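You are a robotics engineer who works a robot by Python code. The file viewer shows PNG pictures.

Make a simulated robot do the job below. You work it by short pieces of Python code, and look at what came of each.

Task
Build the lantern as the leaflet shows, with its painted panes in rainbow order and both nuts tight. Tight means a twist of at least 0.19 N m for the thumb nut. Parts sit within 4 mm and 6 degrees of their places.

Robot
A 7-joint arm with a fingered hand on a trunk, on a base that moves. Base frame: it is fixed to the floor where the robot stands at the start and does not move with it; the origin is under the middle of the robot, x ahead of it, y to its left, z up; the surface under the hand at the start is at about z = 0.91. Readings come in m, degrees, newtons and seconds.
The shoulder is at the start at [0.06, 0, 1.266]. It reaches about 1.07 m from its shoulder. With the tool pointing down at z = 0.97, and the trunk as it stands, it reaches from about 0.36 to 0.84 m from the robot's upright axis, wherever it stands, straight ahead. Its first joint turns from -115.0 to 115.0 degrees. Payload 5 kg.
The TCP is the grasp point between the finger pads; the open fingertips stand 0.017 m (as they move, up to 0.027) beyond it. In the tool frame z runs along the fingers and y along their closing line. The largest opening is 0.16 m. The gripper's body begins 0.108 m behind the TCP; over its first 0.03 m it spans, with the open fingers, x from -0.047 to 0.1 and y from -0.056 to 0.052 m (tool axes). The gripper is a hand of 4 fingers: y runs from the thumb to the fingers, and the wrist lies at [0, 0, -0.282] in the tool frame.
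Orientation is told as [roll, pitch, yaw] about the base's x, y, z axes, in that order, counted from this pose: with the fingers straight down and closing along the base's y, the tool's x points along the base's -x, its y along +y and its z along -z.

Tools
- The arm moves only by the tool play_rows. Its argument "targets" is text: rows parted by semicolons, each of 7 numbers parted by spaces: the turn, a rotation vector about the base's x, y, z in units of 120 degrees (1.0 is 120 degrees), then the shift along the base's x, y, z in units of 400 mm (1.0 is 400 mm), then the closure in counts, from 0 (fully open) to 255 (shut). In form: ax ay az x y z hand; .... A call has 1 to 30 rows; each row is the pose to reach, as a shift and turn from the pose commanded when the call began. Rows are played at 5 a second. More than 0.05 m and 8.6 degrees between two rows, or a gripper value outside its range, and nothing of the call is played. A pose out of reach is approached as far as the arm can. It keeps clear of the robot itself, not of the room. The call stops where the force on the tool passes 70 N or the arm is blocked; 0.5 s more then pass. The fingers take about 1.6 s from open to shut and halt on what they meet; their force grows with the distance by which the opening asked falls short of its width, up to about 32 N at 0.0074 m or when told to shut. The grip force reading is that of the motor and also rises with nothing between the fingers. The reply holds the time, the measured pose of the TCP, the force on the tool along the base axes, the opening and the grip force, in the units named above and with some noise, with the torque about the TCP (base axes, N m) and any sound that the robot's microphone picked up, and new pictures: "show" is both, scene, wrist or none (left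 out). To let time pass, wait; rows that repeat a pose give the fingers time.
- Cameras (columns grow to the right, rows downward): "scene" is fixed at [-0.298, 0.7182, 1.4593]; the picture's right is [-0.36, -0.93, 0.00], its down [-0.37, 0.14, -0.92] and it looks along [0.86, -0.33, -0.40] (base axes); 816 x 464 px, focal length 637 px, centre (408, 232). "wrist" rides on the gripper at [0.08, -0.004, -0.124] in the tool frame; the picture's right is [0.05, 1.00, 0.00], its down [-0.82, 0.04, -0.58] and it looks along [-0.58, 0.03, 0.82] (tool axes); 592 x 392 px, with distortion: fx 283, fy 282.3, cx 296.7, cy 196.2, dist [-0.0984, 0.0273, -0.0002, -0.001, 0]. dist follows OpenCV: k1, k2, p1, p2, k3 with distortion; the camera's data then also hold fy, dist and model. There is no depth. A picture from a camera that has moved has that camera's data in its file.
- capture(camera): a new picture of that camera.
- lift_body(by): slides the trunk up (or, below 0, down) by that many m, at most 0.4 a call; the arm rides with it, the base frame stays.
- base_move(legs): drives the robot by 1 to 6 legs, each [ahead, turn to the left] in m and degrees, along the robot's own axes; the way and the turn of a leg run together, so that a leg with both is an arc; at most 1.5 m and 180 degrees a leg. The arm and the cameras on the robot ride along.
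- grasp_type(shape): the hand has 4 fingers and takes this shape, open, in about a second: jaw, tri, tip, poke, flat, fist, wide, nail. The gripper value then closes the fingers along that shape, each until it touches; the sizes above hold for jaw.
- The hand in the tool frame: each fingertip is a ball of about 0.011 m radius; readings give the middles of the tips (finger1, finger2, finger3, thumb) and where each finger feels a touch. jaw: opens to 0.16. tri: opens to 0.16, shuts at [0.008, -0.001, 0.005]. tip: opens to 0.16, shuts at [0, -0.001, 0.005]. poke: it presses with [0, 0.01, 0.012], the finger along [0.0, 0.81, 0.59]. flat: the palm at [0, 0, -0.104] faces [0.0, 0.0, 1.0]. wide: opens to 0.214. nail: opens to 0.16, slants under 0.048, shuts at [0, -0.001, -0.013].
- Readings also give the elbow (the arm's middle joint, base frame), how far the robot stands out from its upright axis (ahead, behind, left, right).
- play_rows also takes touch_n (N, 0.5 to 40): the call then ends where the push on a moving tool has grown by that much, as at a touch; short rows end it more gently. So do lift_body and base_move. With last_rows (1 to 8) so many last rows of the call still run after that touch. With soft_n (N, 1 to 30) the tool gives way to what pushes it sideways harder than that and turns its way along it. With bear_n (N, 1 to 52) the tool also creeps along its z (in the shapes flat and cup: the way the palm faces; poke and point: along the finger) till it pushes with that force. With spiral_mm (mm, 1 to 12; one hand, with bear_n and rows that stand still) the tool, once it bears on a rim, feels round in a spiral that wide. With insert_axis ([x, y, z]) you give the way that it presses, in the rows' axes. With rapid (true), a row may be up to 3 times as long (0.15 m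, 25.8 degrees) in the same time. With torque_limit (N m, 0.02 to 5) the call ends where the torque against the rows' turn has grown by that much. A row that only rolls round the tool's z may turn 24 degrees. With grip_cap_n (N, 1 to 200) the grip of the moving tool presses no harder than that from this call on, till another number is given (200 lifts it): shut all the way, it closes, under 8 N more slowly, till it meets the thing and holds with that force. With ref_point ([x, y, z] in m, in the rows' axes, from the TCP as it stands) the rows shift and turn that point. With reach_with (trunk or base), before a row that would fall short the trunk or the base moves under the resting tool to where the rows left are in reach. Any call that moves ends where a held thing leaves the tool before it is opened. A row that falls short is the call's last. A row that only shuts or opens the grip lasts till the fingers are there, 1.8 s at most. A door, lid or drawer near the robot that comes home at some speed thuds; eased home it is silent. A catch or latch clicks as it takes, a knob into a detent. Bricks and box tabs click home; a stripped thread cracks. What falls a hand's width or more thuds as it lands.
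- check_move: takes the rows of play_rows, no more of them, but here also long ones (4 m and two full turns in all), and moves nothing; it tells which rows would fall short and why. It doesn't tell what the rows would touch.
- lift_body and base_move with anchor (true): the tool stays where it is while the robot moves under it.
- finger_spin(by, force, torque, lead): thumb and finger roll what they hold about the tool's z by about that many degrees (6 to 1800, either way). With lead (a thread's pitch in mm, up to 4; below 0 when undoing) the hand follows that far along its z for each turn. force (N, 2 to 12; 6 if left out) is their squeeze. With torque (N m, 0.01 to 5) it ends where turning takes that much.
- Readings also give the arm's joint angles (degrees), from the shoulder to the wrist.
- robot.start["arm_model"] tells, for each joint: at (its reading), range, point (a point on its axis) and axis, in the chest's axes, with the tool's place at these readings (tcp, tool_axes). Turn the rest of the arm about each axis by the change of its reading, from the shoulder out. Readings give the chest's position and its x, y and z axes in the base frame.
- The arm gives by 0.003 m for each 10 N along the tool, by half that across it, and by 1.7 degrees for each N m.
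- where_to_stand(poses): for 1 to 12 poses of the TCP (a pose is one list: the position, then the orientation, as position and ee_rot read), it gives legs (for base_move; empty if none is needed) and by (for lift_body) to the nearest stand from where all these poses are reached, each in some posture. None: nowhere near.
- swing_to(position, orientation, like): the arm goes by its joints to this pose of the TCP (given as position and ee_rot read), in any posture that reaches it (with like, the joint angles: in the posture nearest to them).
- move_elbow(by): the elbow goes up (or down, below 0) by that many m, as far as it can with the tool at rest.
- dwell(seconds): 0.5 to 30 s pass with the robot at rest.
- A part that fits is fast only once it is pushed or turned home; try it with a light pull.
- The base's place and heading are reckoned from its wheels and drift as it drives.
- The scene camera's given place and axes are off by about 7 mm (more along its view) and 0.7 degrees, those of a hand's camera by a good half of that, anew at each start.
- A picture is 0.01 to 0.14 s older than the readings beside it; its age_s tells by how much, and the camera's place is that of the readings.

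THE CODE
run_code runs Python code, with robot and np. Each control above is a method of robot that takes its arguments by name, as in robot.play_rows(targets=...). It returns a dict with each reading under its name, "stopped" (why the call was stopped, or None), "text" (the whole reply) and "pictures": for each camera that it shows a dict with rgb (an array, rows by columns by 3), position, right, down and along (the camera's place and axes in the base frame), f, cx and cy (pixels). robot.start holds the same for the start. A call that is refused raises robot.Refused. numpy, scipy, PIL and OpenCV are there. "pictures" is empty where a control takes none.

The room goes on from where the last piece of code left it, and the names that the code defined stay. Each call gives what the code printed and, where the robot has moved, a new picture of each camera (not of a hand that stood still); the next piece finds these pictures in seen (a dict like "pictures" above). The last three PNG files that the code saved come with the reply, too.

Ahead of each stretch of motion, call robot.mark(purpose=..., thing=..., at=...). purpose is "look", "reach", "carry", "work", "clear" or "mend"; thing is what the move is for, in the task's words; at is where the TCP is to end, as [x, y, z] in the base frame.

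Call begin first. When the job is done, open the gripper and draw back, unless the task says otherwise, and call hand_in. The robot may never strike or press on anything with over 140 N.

Request:
begin()

```text
The code runs in /workdir/runs/start0.
time: 0.0
position: [0.3995, 0.3615, 1.1555]
ee_rot: [0.1, -0.1, -0.1]
force: [0.2, -0.7, 0.8]
torque: [0.0, 0.0, -0.02]
grip_width: 0.1598
finger_force: 0.0
shape: jaw
fingertips: [[0.0303, 0.0897, 0.007], [-0.0001, 0.0899, 0.0069], [-0.0304, 0.0894, 0.0067], [-0.0004, -0.0918, 0.0045]]
joint angles: [-32.2, 17.3, 17.1, 107.6, -23.9, 65.7, -56.0]
elbow: [0.1824, 0.0881, 1.6257]
trunk travel left (down, up): [-0.875, 0.115]
robot x, y, heading: [-0.0001, 0.0044, -0.0]
stands out: [0.464, 0.302, 0.464, 0.345]
chest position: [-0.0009, 0.0006, 1.2649]
chest axes: [[1.0, 0.0, 0.0], [0.0, 1.0, -0.0002], [0.0, 0.0002, 1.0]]
at 0 s; pictures: scene, wrist
```

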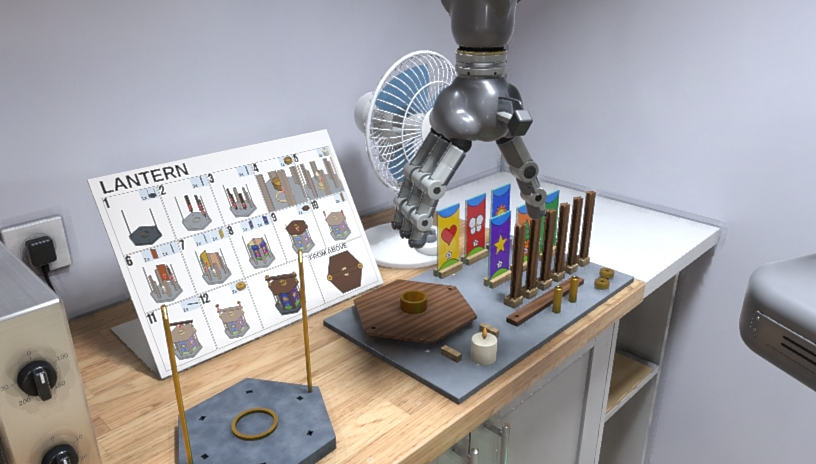

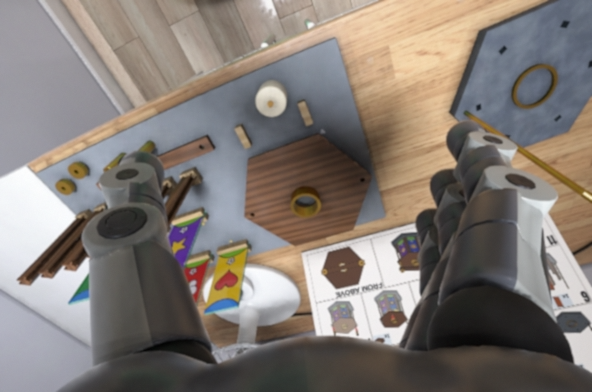

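```python
from PIL import Image
import cv2, json
s=robot.start
print({k:v for k,v in s.items() if k not in('pictures',)})
for c in s['pictures']:
    print(c,{k:v for k,v in s['pictures'][c].items() if k!='rgb'})
im=s['pictures']['scene']['rgb']
def crop(im,x0,y0,x1,y1,sc,name):
    Image.fromarray(im[y0:y1,x0:x1]).resize((int((x1-x0)*sc),int((y1-y0)*sc)),Image.LANCZOS).save(name)
crop(im,80,120,390,390,5,'a.png')
crop(im,320,170,650,410,5,'b.png')
```

```text
{'stopped': None, 'text': 'time: 0.0\nposition: [0.3995, 0.3615, 1.1555]\nee_rot: [0.1, -0.1, -0.1]\nforce: [0.2, -0.7, 0.8]\ntorque: [0.0, 0.0, -0.02]\ngrip_width: 0.1598\nfinger_force: 0.0\nshape: jaw\nfingertips: [[0.0303, 0.0897, 0.007], [-0.0001, 0.0899, 0.0069], [-0.0304, 0.0894, 0.0067], [-0.0004, -0.0918, 0.0045]]\njoint angles: [-32.2, 17.3, 17.1, 107.6, -23.9, 65.7, -56.0]\nelbow: [0.1824, 0.0881, 1.6257]\ntrunk travel left (down, up): [-0.875, 0.115]\nrobot x, y, heading: [-0.0001, 0.0044, -0.0]\nstands out: [0.464, 0.302, 0.464, 0.345]\nchest position: [-0.0009, 0.0006, 1.2649]\nchest axes: [[1.0, 0.0, 0.0], [0.0, 1.0, -0.0002], [0.0, 0.0002, 1.0]]', 'time': 0.0, 'position': [0.3995, 0.3615, 1.1555], 'ee_rot': [0.1, -0.1, -0.1], 'force': [0.2, -0.7, 0.8], 'torque': [0.0, 0.0, -0.02], 'grip_width': 0.1598, 'finger_force': 0.0, 'shape': 'jaw', 'fingertips': [[0.0303, 0.0897, 0.007], [-0.0001, 0.0899, 0.0069], [-0.0304, 0.0894, 0.0067], [-0.0004, -0.0918, 0.0045]], 'joint angles': [-32.2, 17.3, 17.1, 107.6, -23.9, 65.7, -56.0], 'elbow': [0.1824, 0.0881, 1.6257], 'trunk travel left (down, up)': [-0.875, 0.115], 'robot x, y, heading': [-0.0001, 0.0044, -0.0], 'stands out': [0.464, 0.302, 0.464, 0.345], 'chest position': [-0.0009, 0.0006, 1.2649], 'chest axes': [[1.0, 0.0, 0.0], [0.0, 1.0, -0.0002], [0.0, 0.0002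, 1.0]], 'arm_model': {'at': [-32.19, 17.27, 17.06, 107.56, -23.89, 65.7, -56.02], 'range': [[-112.0, 112.0], [-18.0, 155.0], [-147.0, 147.0], [2.0, 147.0], [-164.0, 164.0], [-164.0, 164.0], [-172.0, 172.0]], 'point': [[0.06, -0.0002, -0.0999], [0.06, -0.0002, 0.0001], [0.0891, 0.0181, 0.1109], [0.1815, 0.0899, 0.3583], [0.2627, 0.1868, 0.3207], [0.3996, 0.3613, 0.1714], [0.3995, 0.3613, 0.1014]], 'axis': [[0.0, 0.0002, -1.0], [-0.5327, 0.8463, 0.0001], [0.2512, 0.158, 0.955], [-0.7463, 0.6598, 0.0872], [0.5119, 0.6528, -0.5585], [-0.4841, 0.7184, -0.4996], [-0.0002, 0.0006, -1.0]], 'slides': [False, False, False, False, False, False, False], 'tcp': [0.3995, 0.3614, -0.1103], 'tool_axes': [[-1.0, 0.0, 0.0002], [0.0, 1.0, 0.0006], [-0.0002, 0.0006, -1.0]]}}
scene {'position': array([-0.298 ,  0.7182,  1.4593]), 'right': array([-0.3627, -0.9319,  0.    ]), 'down': array([-0.3691,  0.1436, -0.9182]), 'along': array([ 0.8557, -0.333 , -0.396 ]), 'f': 637.4, 'cx': 408.0, 'cy': 232.0, 'age_s': 0.081}
wrist {'position': array([0.3188, 0.3573, 1.2808]), 'right': array([-0.0504,  0.9988, -0.0012]), 'down': array([0.8148, 0.0419, 0.5782]), 'along': array([ 0.5775,  0.0281, -0.8159]), 'f': 283.0, 'cx': 296.7, 'cy': 196.2, 'fy': 282.3, 'dist': array([-0.0984,  0.0273, -0.0002, -0.001 ,  0.    ]), 'model': 'radial', 'age_s': 0.035}
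at 0 s; pictures: a.png, b.png
```

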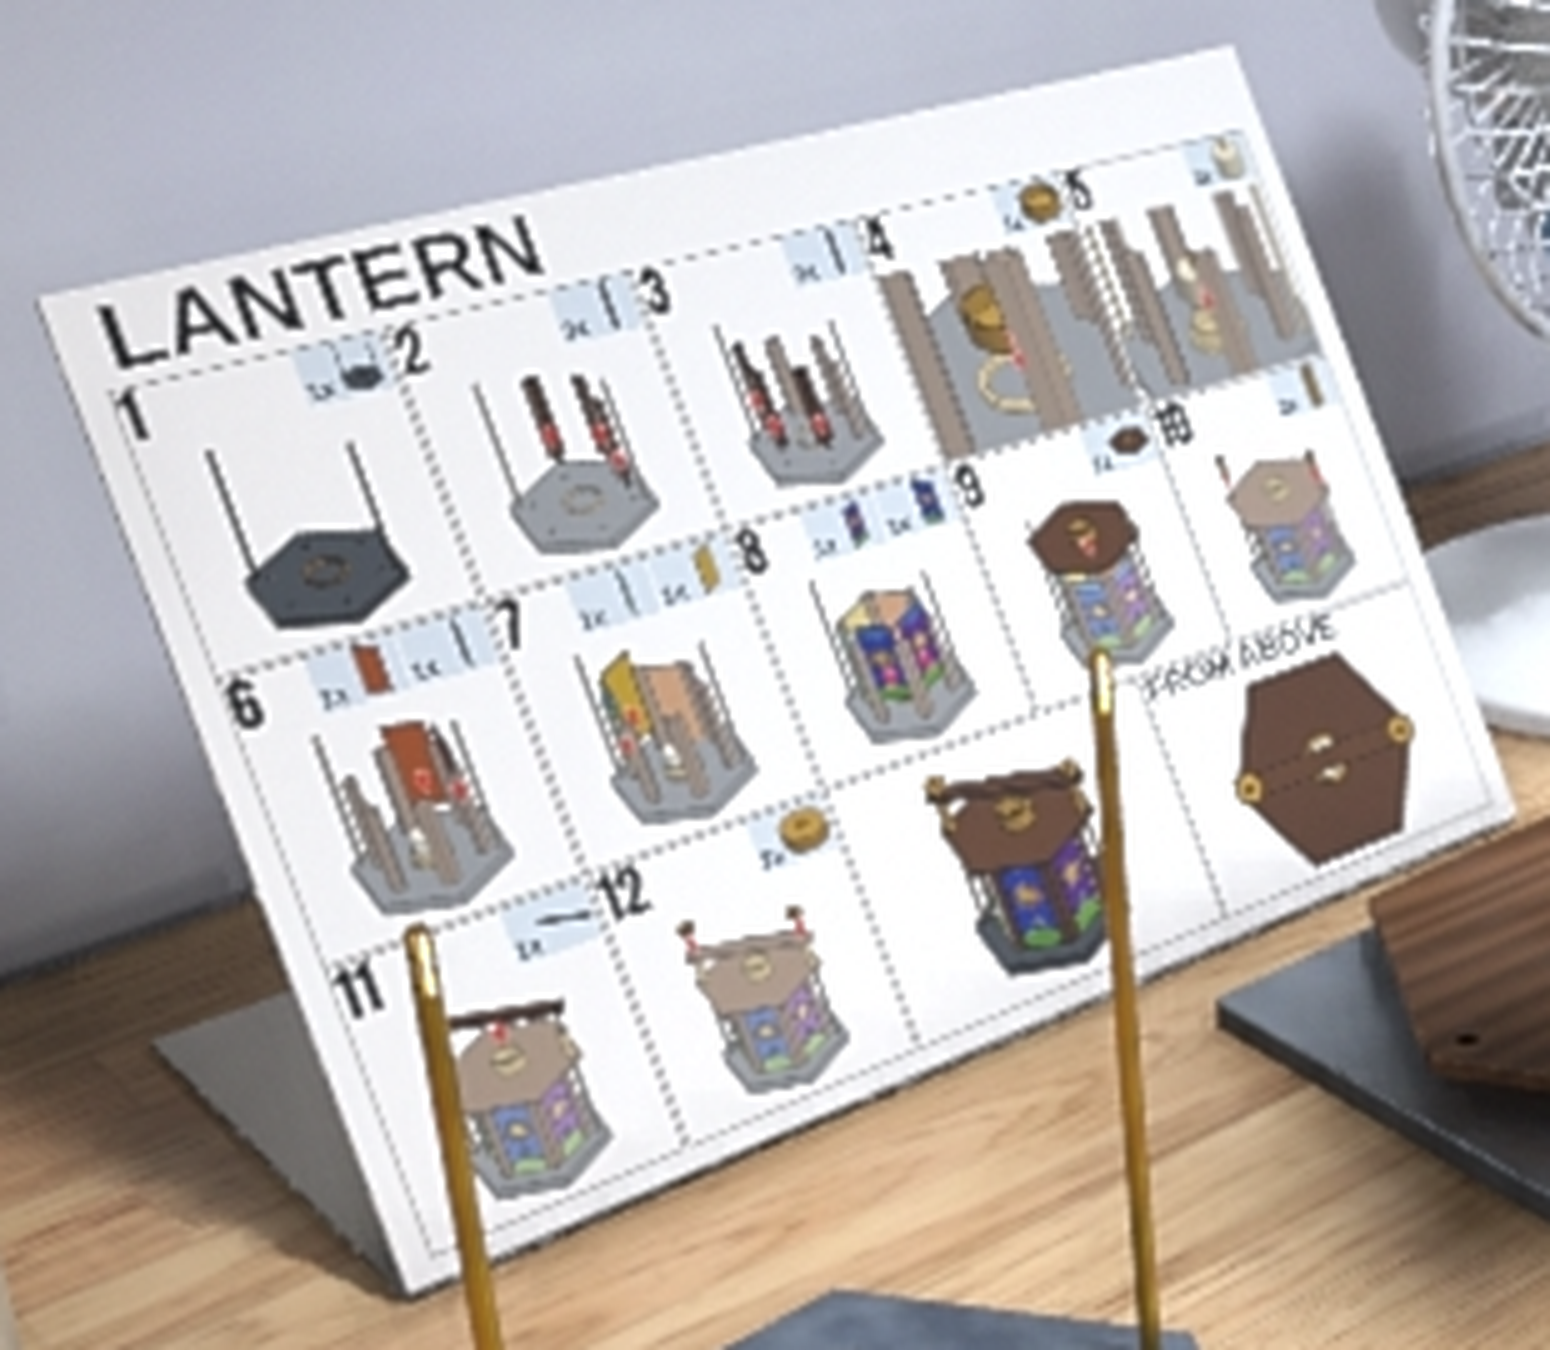

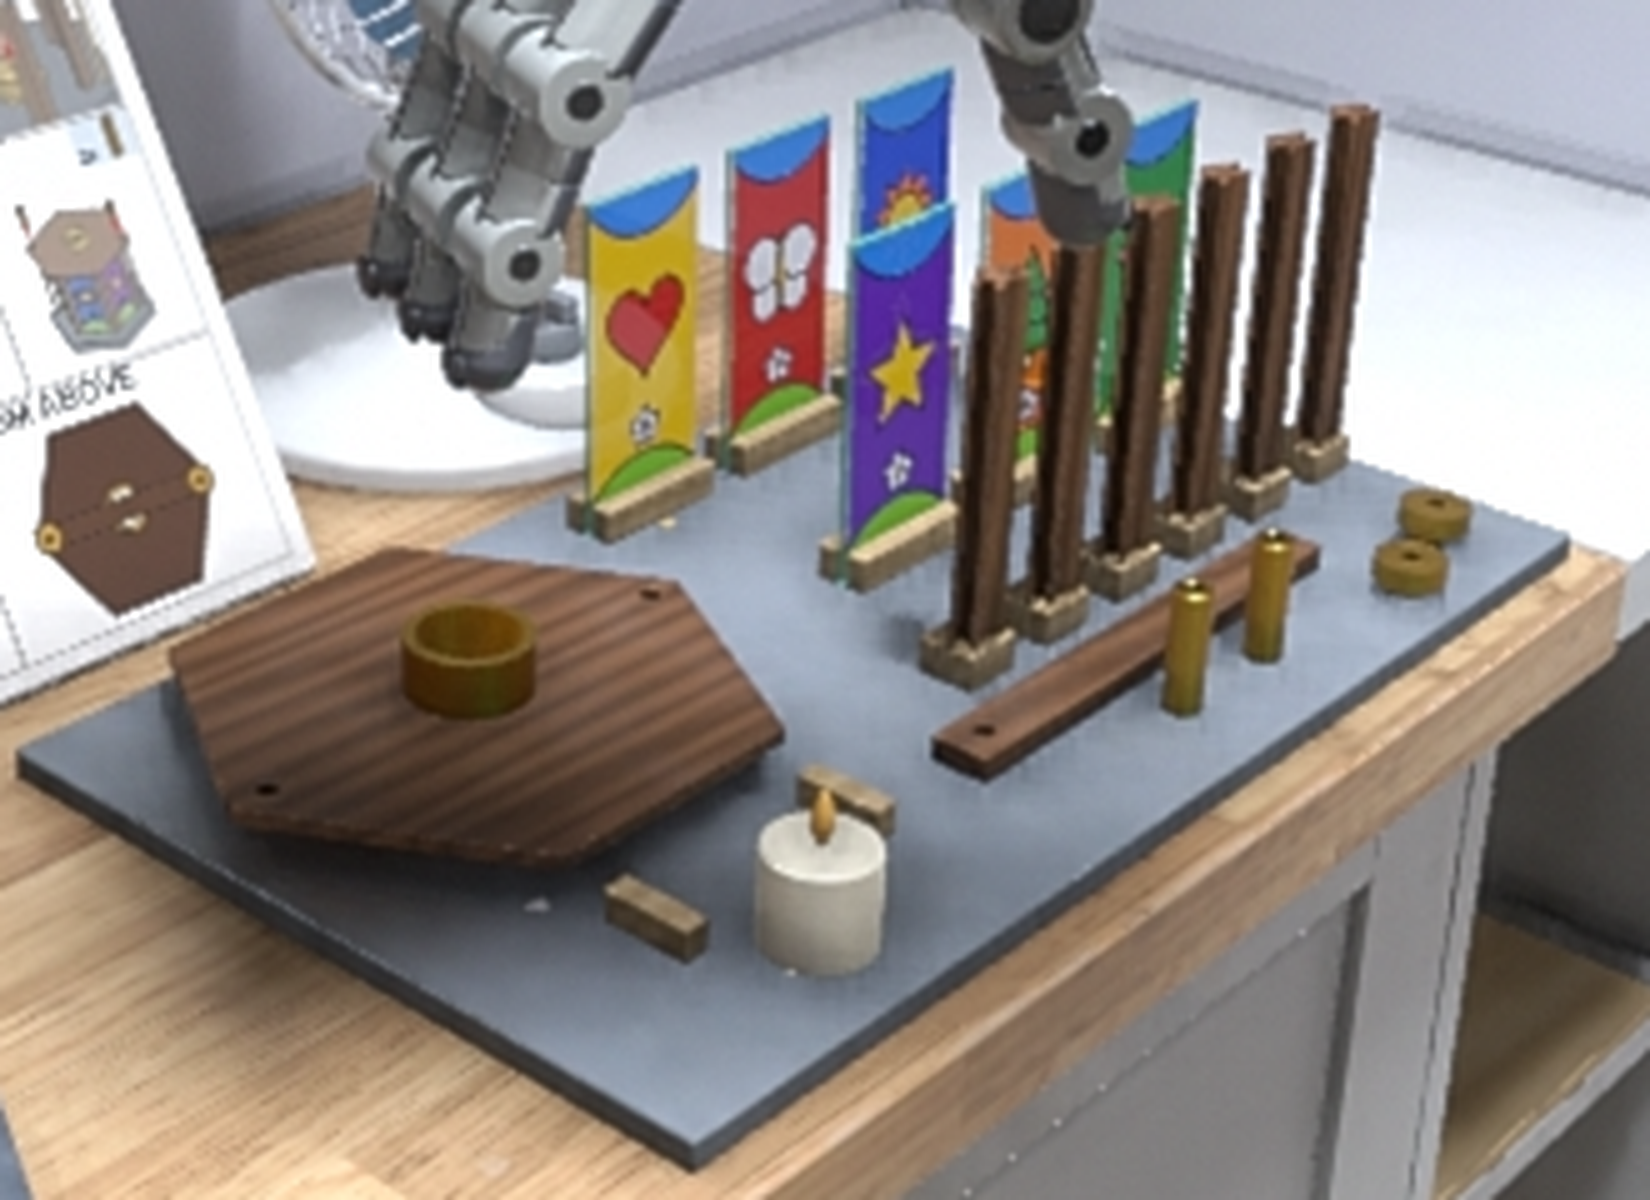

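```python
import time
from scipy.spatial.transform import Rotation as Rot
def cap(c):
    r=robot.capture(camera=c)
    return r['pictures'][c]
def avg(c,n=8):
    ps=[cap(c) for i in range(n)]
    p=dict(ps[-1]); p['rgb']=np.mean([q['rgb'].astype(float) for q in ps],0).round().astype(np.uint8)
    return p
S0=avg('scene',12); W0=avg('wrist',12)
def Kd(p):
    K=np.array([[p['f'],0,p['cx']],[0,p.get('fy',p['f']),p['cy']],[0,0,1.]])
    return K,np.array(p.get('dist',np.zeros(5)),float)
def Rc(p): 
    R=np.array([p['right'],p['down'],p['along']],float)
    u,s_,vt=np.linalg.svd(R); return u@vt
def ray(p,u,v):
    K,d=Kd(p)
    x=cv2.undistortPointsIter(np.array([[[u,v]]],float),K,d,None,None,(3,50,1e-9))[0,0]
    r=Rc(p).T@np.array([x[0],x[1],1]); return r/np.linalg.norm(r)
def onz(p,u,v,z):
    r=ray(p,u,v); o=np.array(p['position']); return o+r*(z-o[2])/r[2]
def proj(p,X):
    X=np.atleast_2d(np.array(X,float)); K,d=Kd(p)
    Y=(X-np.array(p['position']))@Rc(p).T
    return cv2.projectPoints(Y,np.zeros(3),np.zeros(3),K,d)[0].reshape(-1,2)
def tri(obs):
    A=np.zeros((3,3));b=np.zeros(3)
    for p,u,v in obs:
        r=ray(p,u,v);M=np.eye(3)-np.outer(r,r);A+=M;b+=M@np.array(p['position'])
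    X=np.linalg.solve(A,b)
    return X,[ (proj(p,X)[0]-[u,v]).round(1) for p,u,v in obs]
def zoom(p,x0,y0,x1,y1,sc,name,grid=10,pts=None,gamma=1.0):
    im=p['rgb'] if isinstance(p,dict) else p
    x0=max(0,int(x0));y0=max(0,int(y0));x1=min(im.shape[1],int(x1));y1=min(im.shape[0],int(y1))
    a=cv2.resize(np.ascontiguousarray(im[y0:y1,x0:x1]),None,fx=sc,fy=sc,interpolation=cv2.INTER_CUBIC)
    if gamma!=1: a=(255*(a/255.)**gamma).astype(np.uint8)
    a=np.ascontiguousarray(a)
    if grid:
        for x in range((x0//grid+1)*grid,x1,grid):
            X=int((x-x0+.5)*sc); cv2.line(a,(X,0),(X,8),(255,0,0),1); cv2.putText(a,str(x),(X-12,20),0,0.4,(255,0,0),1)
        for y in range((y0//grid+1)*grid,y1,grid):
            Y=int((y-y0+.5)*sc); cv2.line(a,(0,Y),(8,Y),(255,0,0),1); cv2.putText(a,str(y),(10,Y+4),0,0.4,(255,0,0),1)
    if pts is not None:
        for u,v in pts:
            cv2.drawMarker(a,(int((u-x0+.5)*sc),int((v-y0+.5)*sc)),(0,255,0),cv2.MARKER_CROSS,9,1)
    if name: Image.fromarray(a).save(name)
    return a
zoom(W0,0,0,400,340,4,'a.png',20)
zoom(W0,280,0,592,392,4,'b.png',20)
zoom(S0,150,240,360,464,6,'c.png',20)
```

```text
at 0 s; pictures: a.png, b.png, c.png
```

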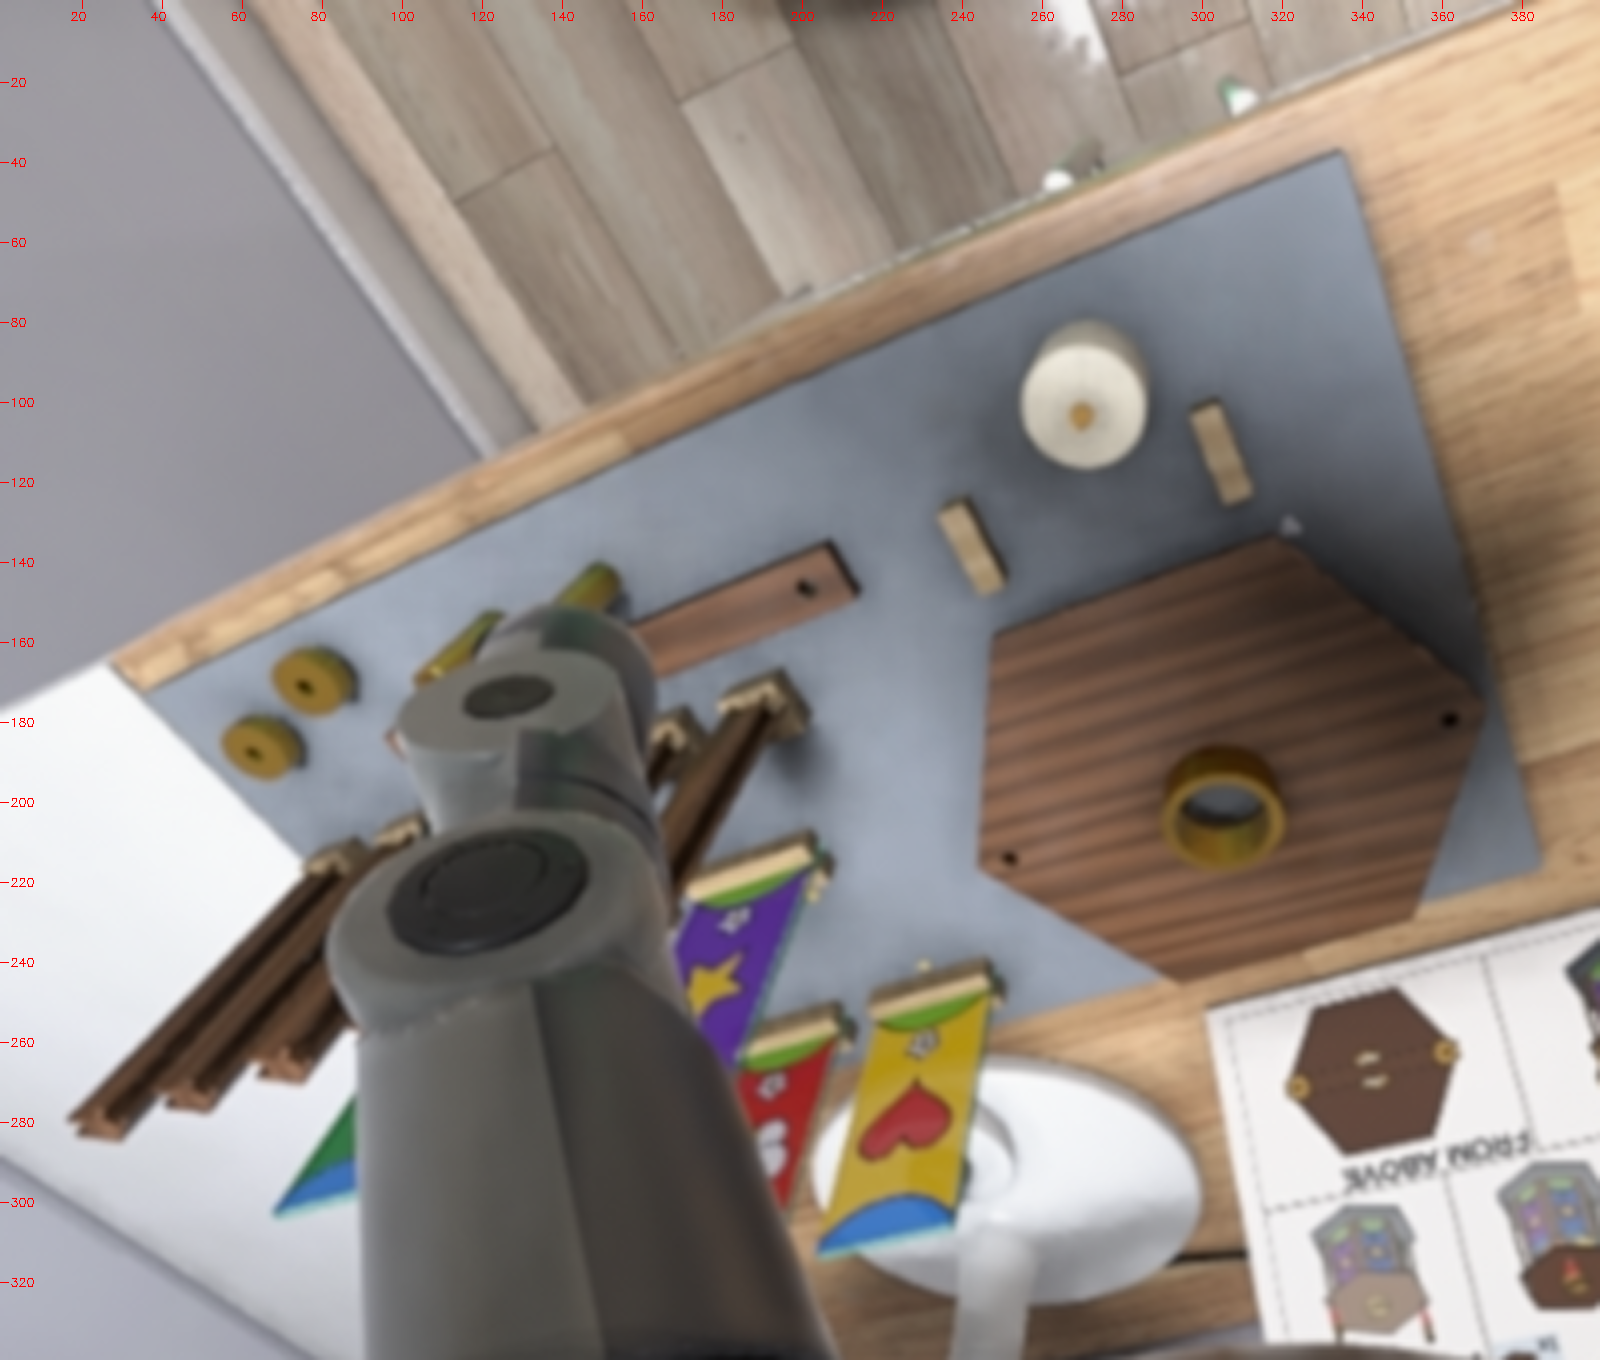

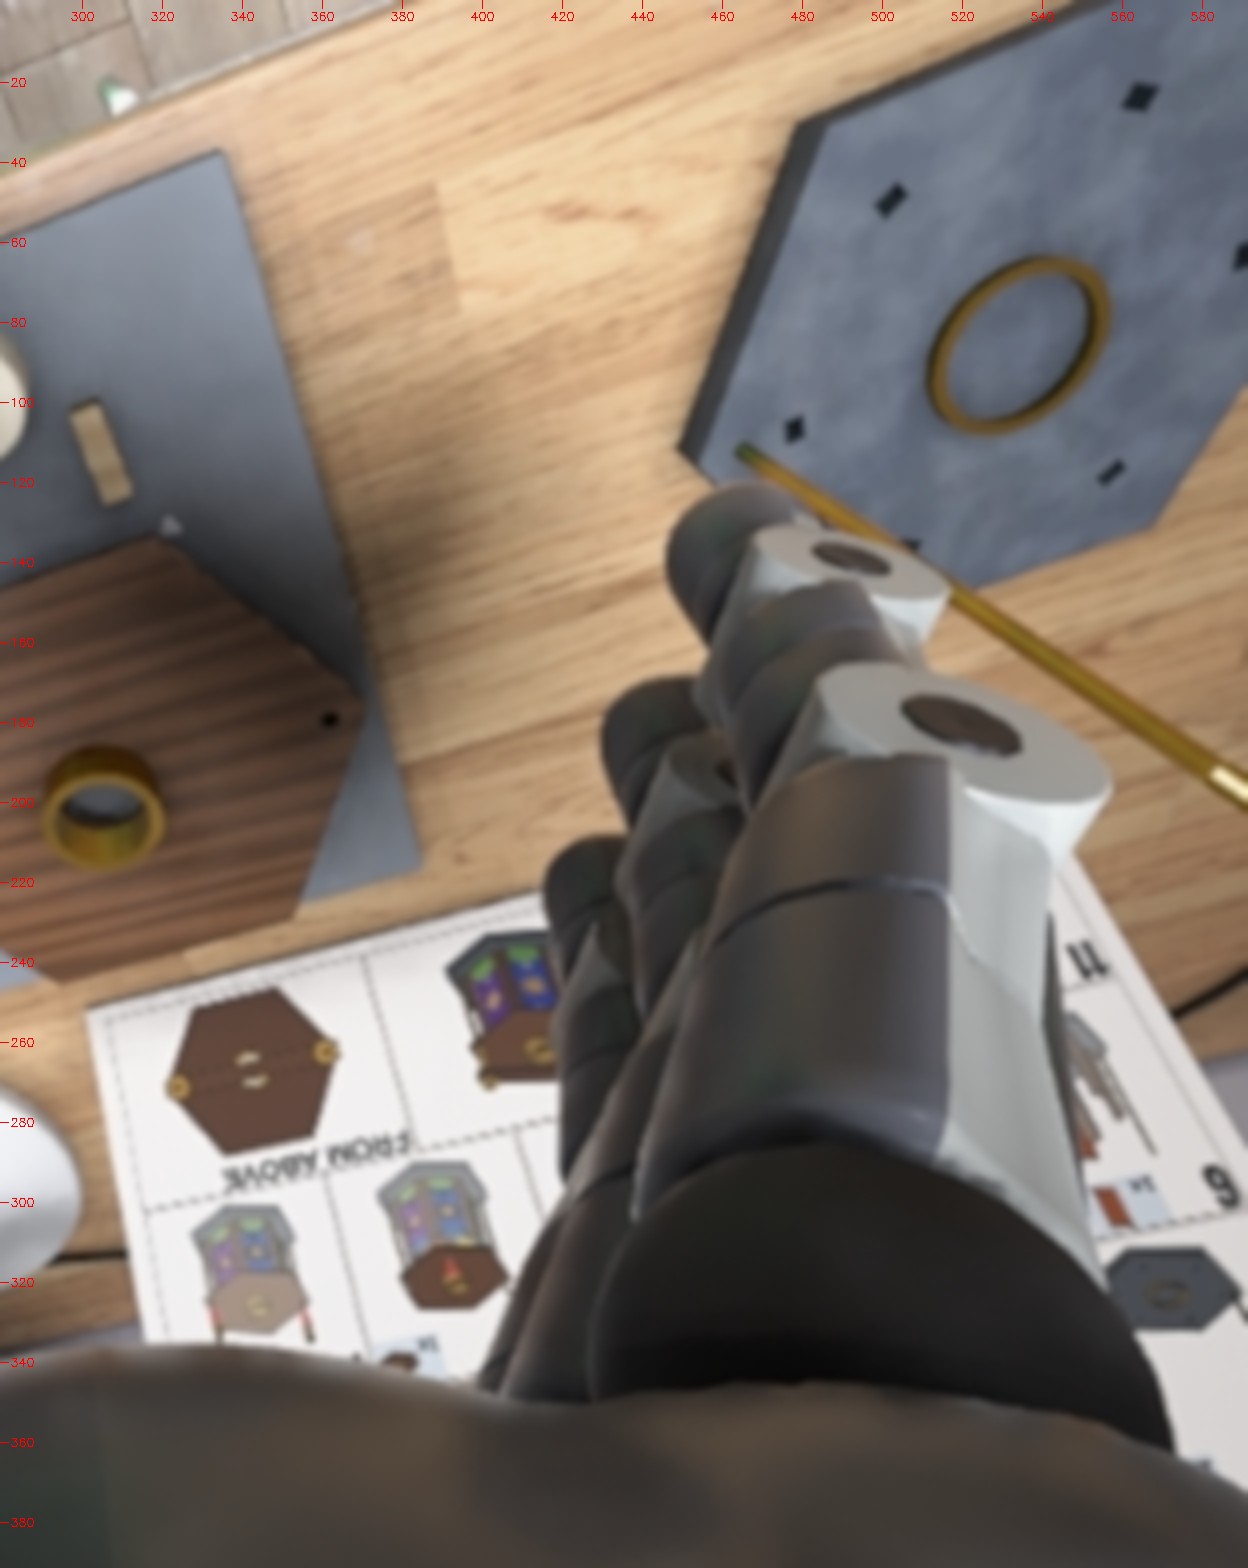

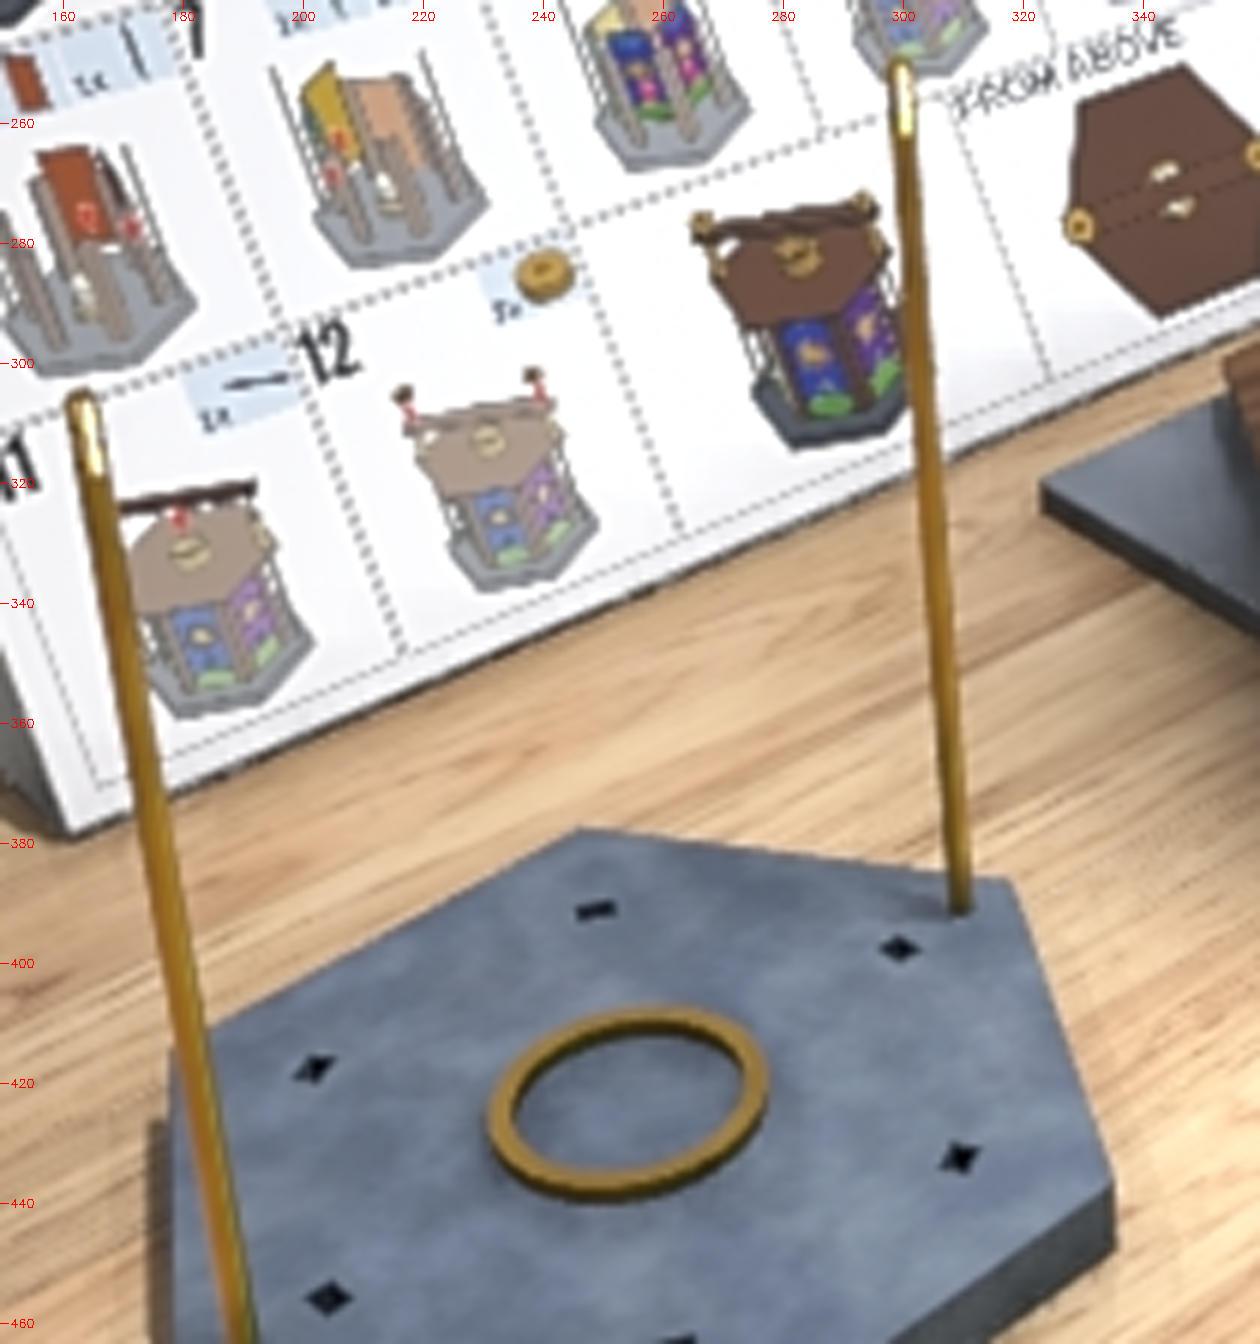

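```python
src=np.float32([[87.5,179],[326.5,128.8],[383,283.5],[161,378.7]])
W,H=2100,1400
M=cv2.getPerspectiveTransform(src,np.float32([[0,0],[W,0],[W,H],[0,H]]))
L=cv2.warpPerspective(S0['rgb'],M,(W,H),flags=cv2.INTER_CUBIC)
Image.fromarray(L[150:1000,0:1300]).save('a.png');Image.fromarray(L[150:1000,800:2100]).save('b.png')
zoom(S0,400,150,816,464,4,'c.png',20)
```

```text
at 0 s; pictures: a.png, b.png, c.png
```

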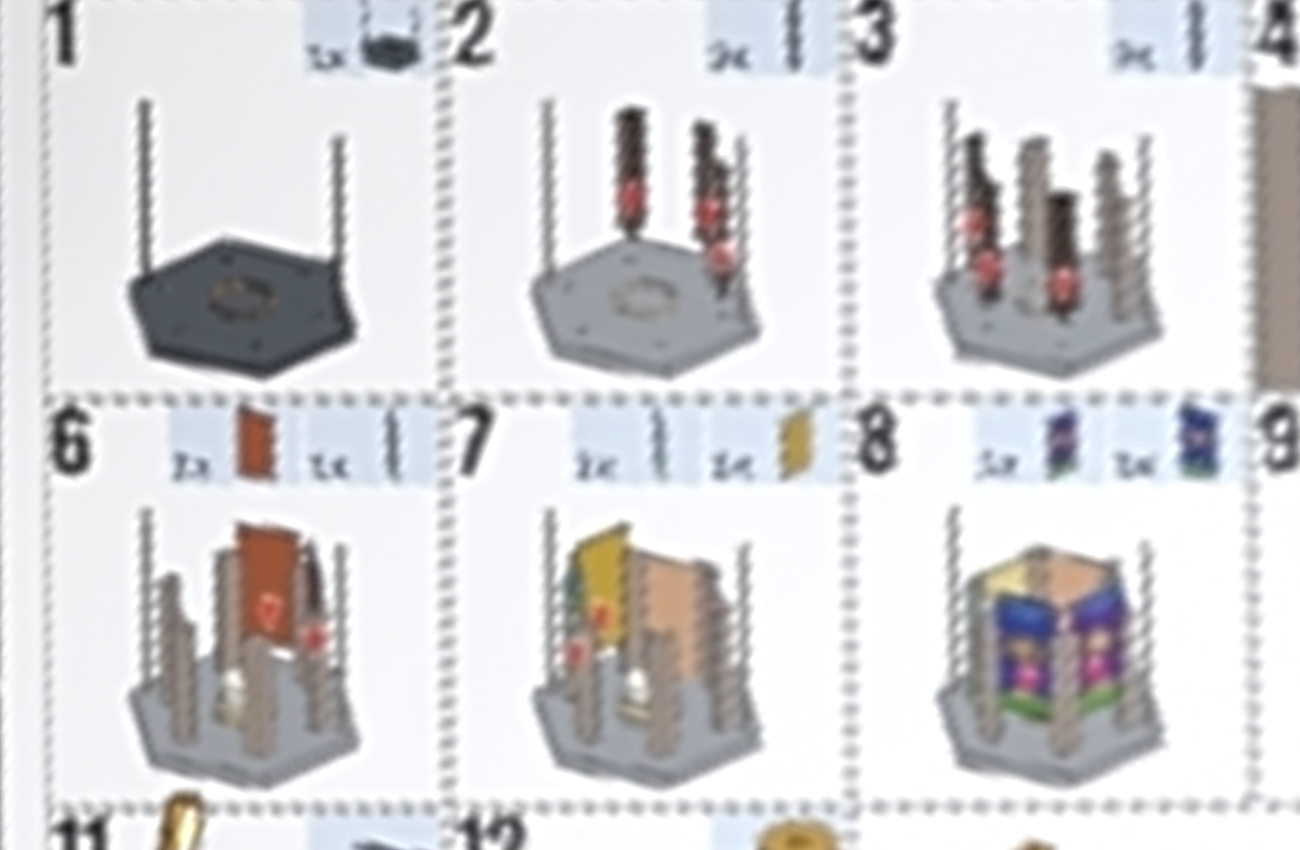

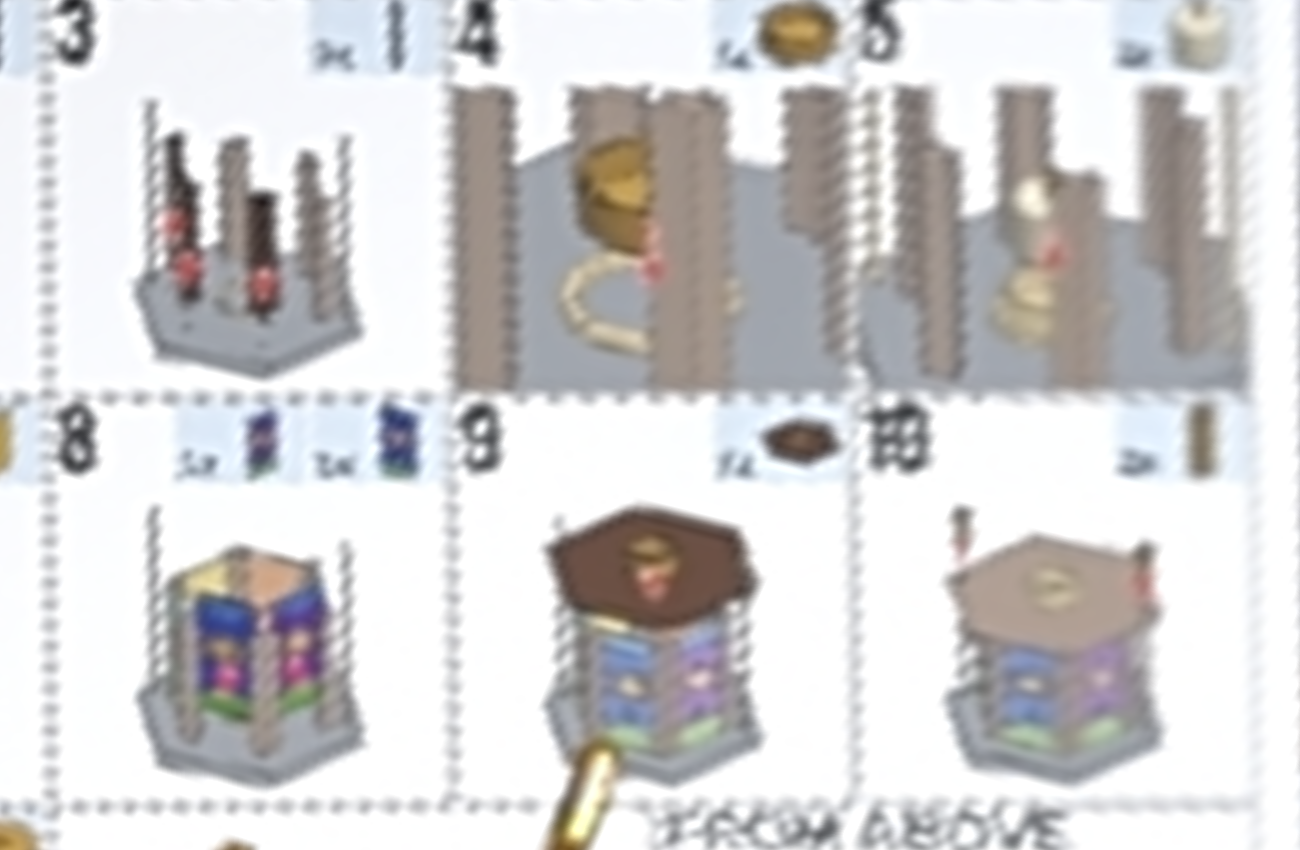

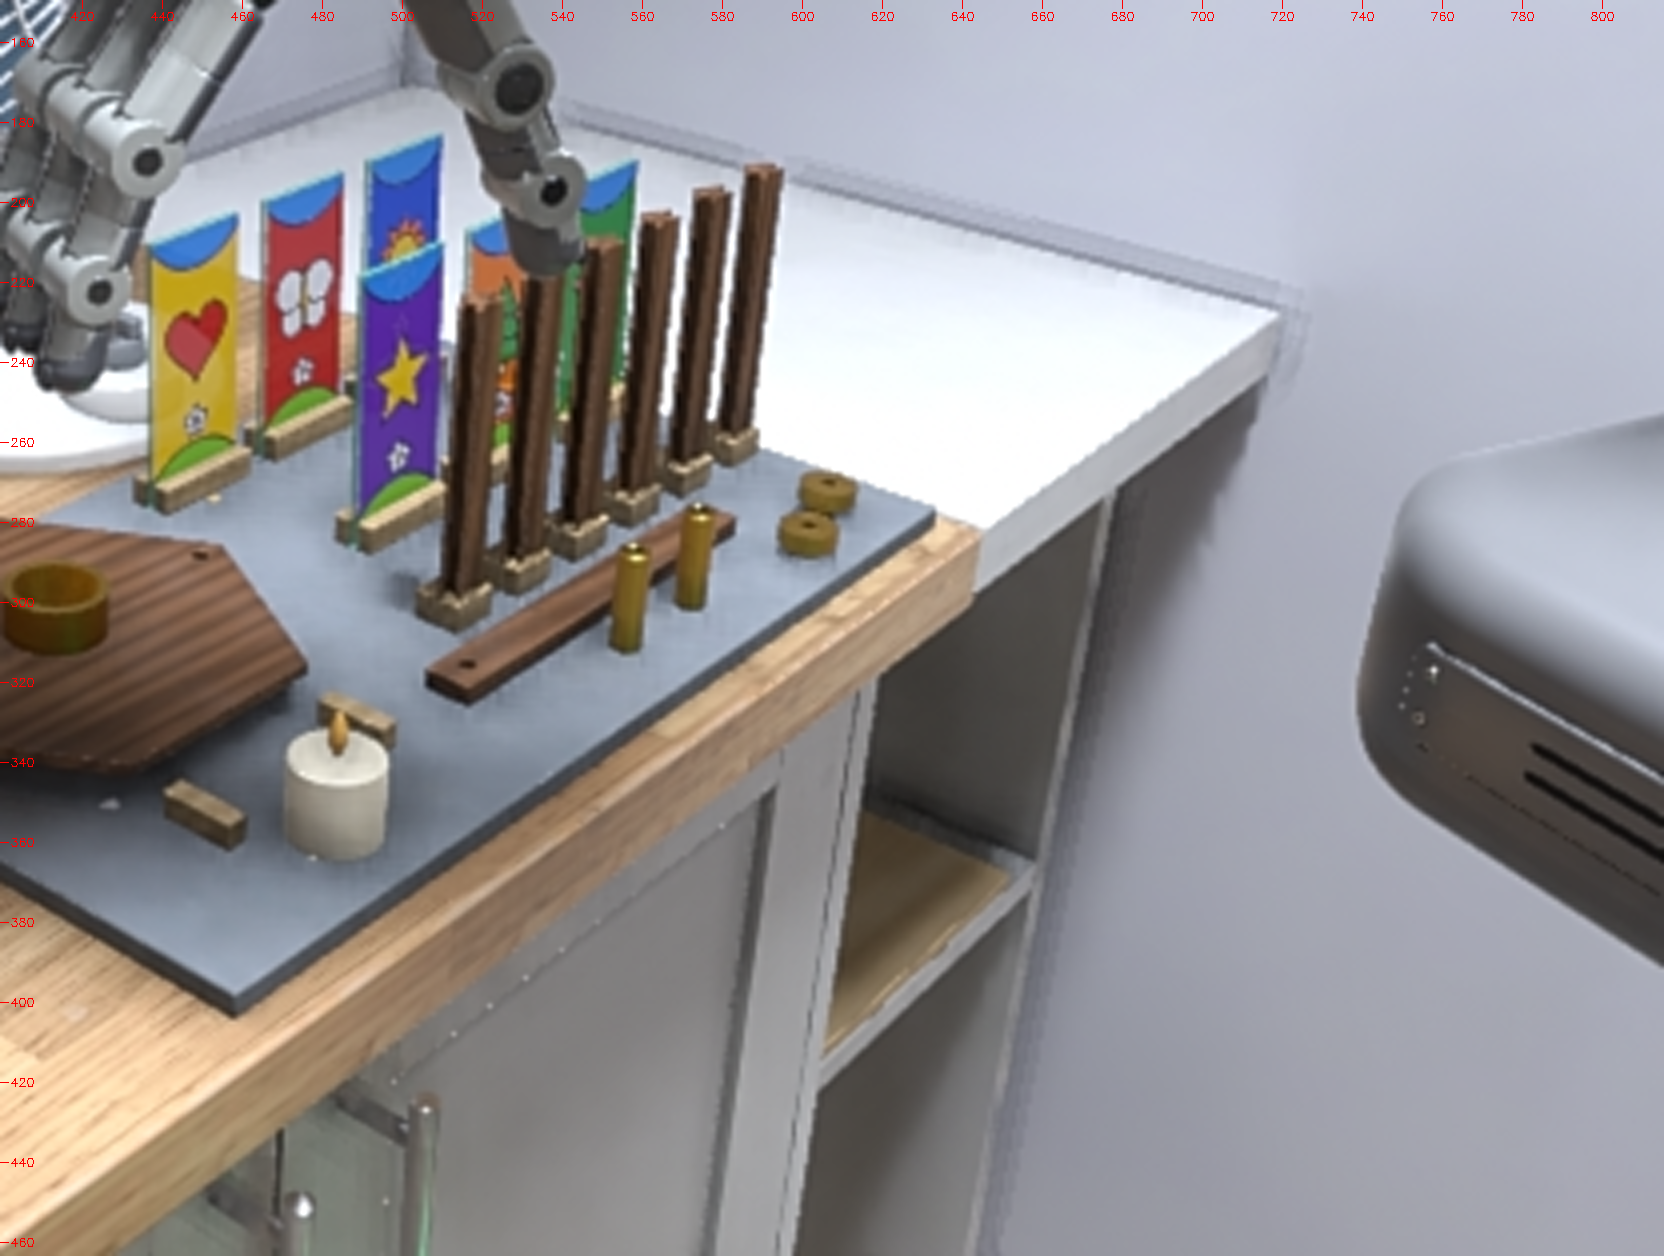

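```python
pairs={
'lidhole1':((449.7,288.2),(251.5,214)),
'lidhole2':((373.2,327.8),(361.5,179.5)),
'tray_near':((457.7,398.5),(334.3,37.3)),
'tray_farL':((323.3,320.3),(385,216)),
'tray_R':((632.8,277),(36,172)),
'barhole':((516.3,315.4),(200.8,146.5)),
'nut1':((601.5,280.5),(75.7,171)),
'nut2':((606.5,270),(62.7,187.5)),
'flame':((484,327),(269.5,104)),
'rodRbase':((309.5,391.5),(465.5,112)),
'sockR':((299.3,397.5),(478,106.5)),
'sock2':((309.3,432.3),(502,49.5)),
'sock3':((263,463),(564.3,23.7)),
'sock_b2':((202,417.5),(557.3,117.5)),
'ring':((254.3,423.3),(534,85.5)),
'post6':((590.3,192),(25,280)),
'post5':((577.3,197.3),(47.5,273)),
'post4':((564.3,203.5),(70.5,266)),
'yellowTR':((458.8,203),(204,313.5)),
'yellowTL':((437,210.5),(238,305.5)),
}
for k,(a,b) in pairs.items():
    X,e=tri([(S0,*a),(W0,*b)]);print(k,X.round(4),e)
zoom(S0,320,260,520,410,8,'a.png',10,gamma=0.6)
zoom(W0,220,90,400,260,8,'b.png',10,gamma=0.6)
```

```text
lidhole1 [0.6048 0.2939 0.9248] [array([-3.2, -1.4]), array([-2.8, -2.6])]
lidhole2 [0.5303 0.4597 0.9249] [array([-2.9, -2.2]), array([-2.5, -3. ])]
tray_near [0.3477 0.3991 0.9011] [array([-3.9, -1. ]), array([-3.6, -3.1])]
tray_farL [0.6121 0.5198 0.9064] [array([-2.3, -2.4]), array([-1.8, -2.7])]
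tray_R [ 0.5697 -0.0839  0.8877] [array([-1.6,  1.1]), array([-2.7,  0.2])]
barhole [0.4966 0.2222 0.9112] [array([-3.8, -0.1]), array([-4.1, -2.1])]
nut1 [0.5532 0.0058 0.9051] [array([-2.5,  1.2]), array([-3.7, -0.1])]
nut2 [ 0.5893 -0.0338  0.9027] [array([-2.1,  1.2]), array([-3.2,  0.1])]
flame [0.4155 0.3263 0.96  ] [array([-3.8, -0.7]), array([-4.1, -2.9])]
rodRbase [0.4229 0.5872 0.9137] [array([-2.9, -2.3]), array([-2.5, -2.9])]
sockR [0.4145 0.6027 0.9135] [array([-2.5, -2.1]), array([-2.2, -2.5])]
sock2 [0.3431 0.6061 0.9123] [array([-3. , -2.1]), array([-2.6, -2.8])]
sock3 [0.31   0.6691 0.9131] [array([-3. , -2.4]), array([-2.7, -2.7])]
sock_b2 [0.4205 0.7284 0.9128] [array([-2. , -2.2]), array([-1.9, -2.1])]
ring [0.3808 0.6675 0.9157] [array([-2.3, -2.1]), array([-2.1, -2.3])]
post6 [ 0.6753 -0.0433  1.0319] [array([-1.3,  1.4]), array([-3. ,  1.2])]
post5 [0.6489 0.0076 1.0362] [array([-2. ,  1.6]), array([-4.1,  1.1])]
post4 [0.6266 0.0532 1.038 ] [array([-2.6,  1.5]), array([-4.8,  0.7])]
yellowTR [0.6952 0.2366 1.0476] [array([-2.7, -2.3]), array([-2.3, -3.8])]
yellowTL [0.6701 0.2899 1.0488] [array([-2. , -2.1]), array([-1.7, -3.2])]
at 0 s; pictures: a.png, b.png
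```

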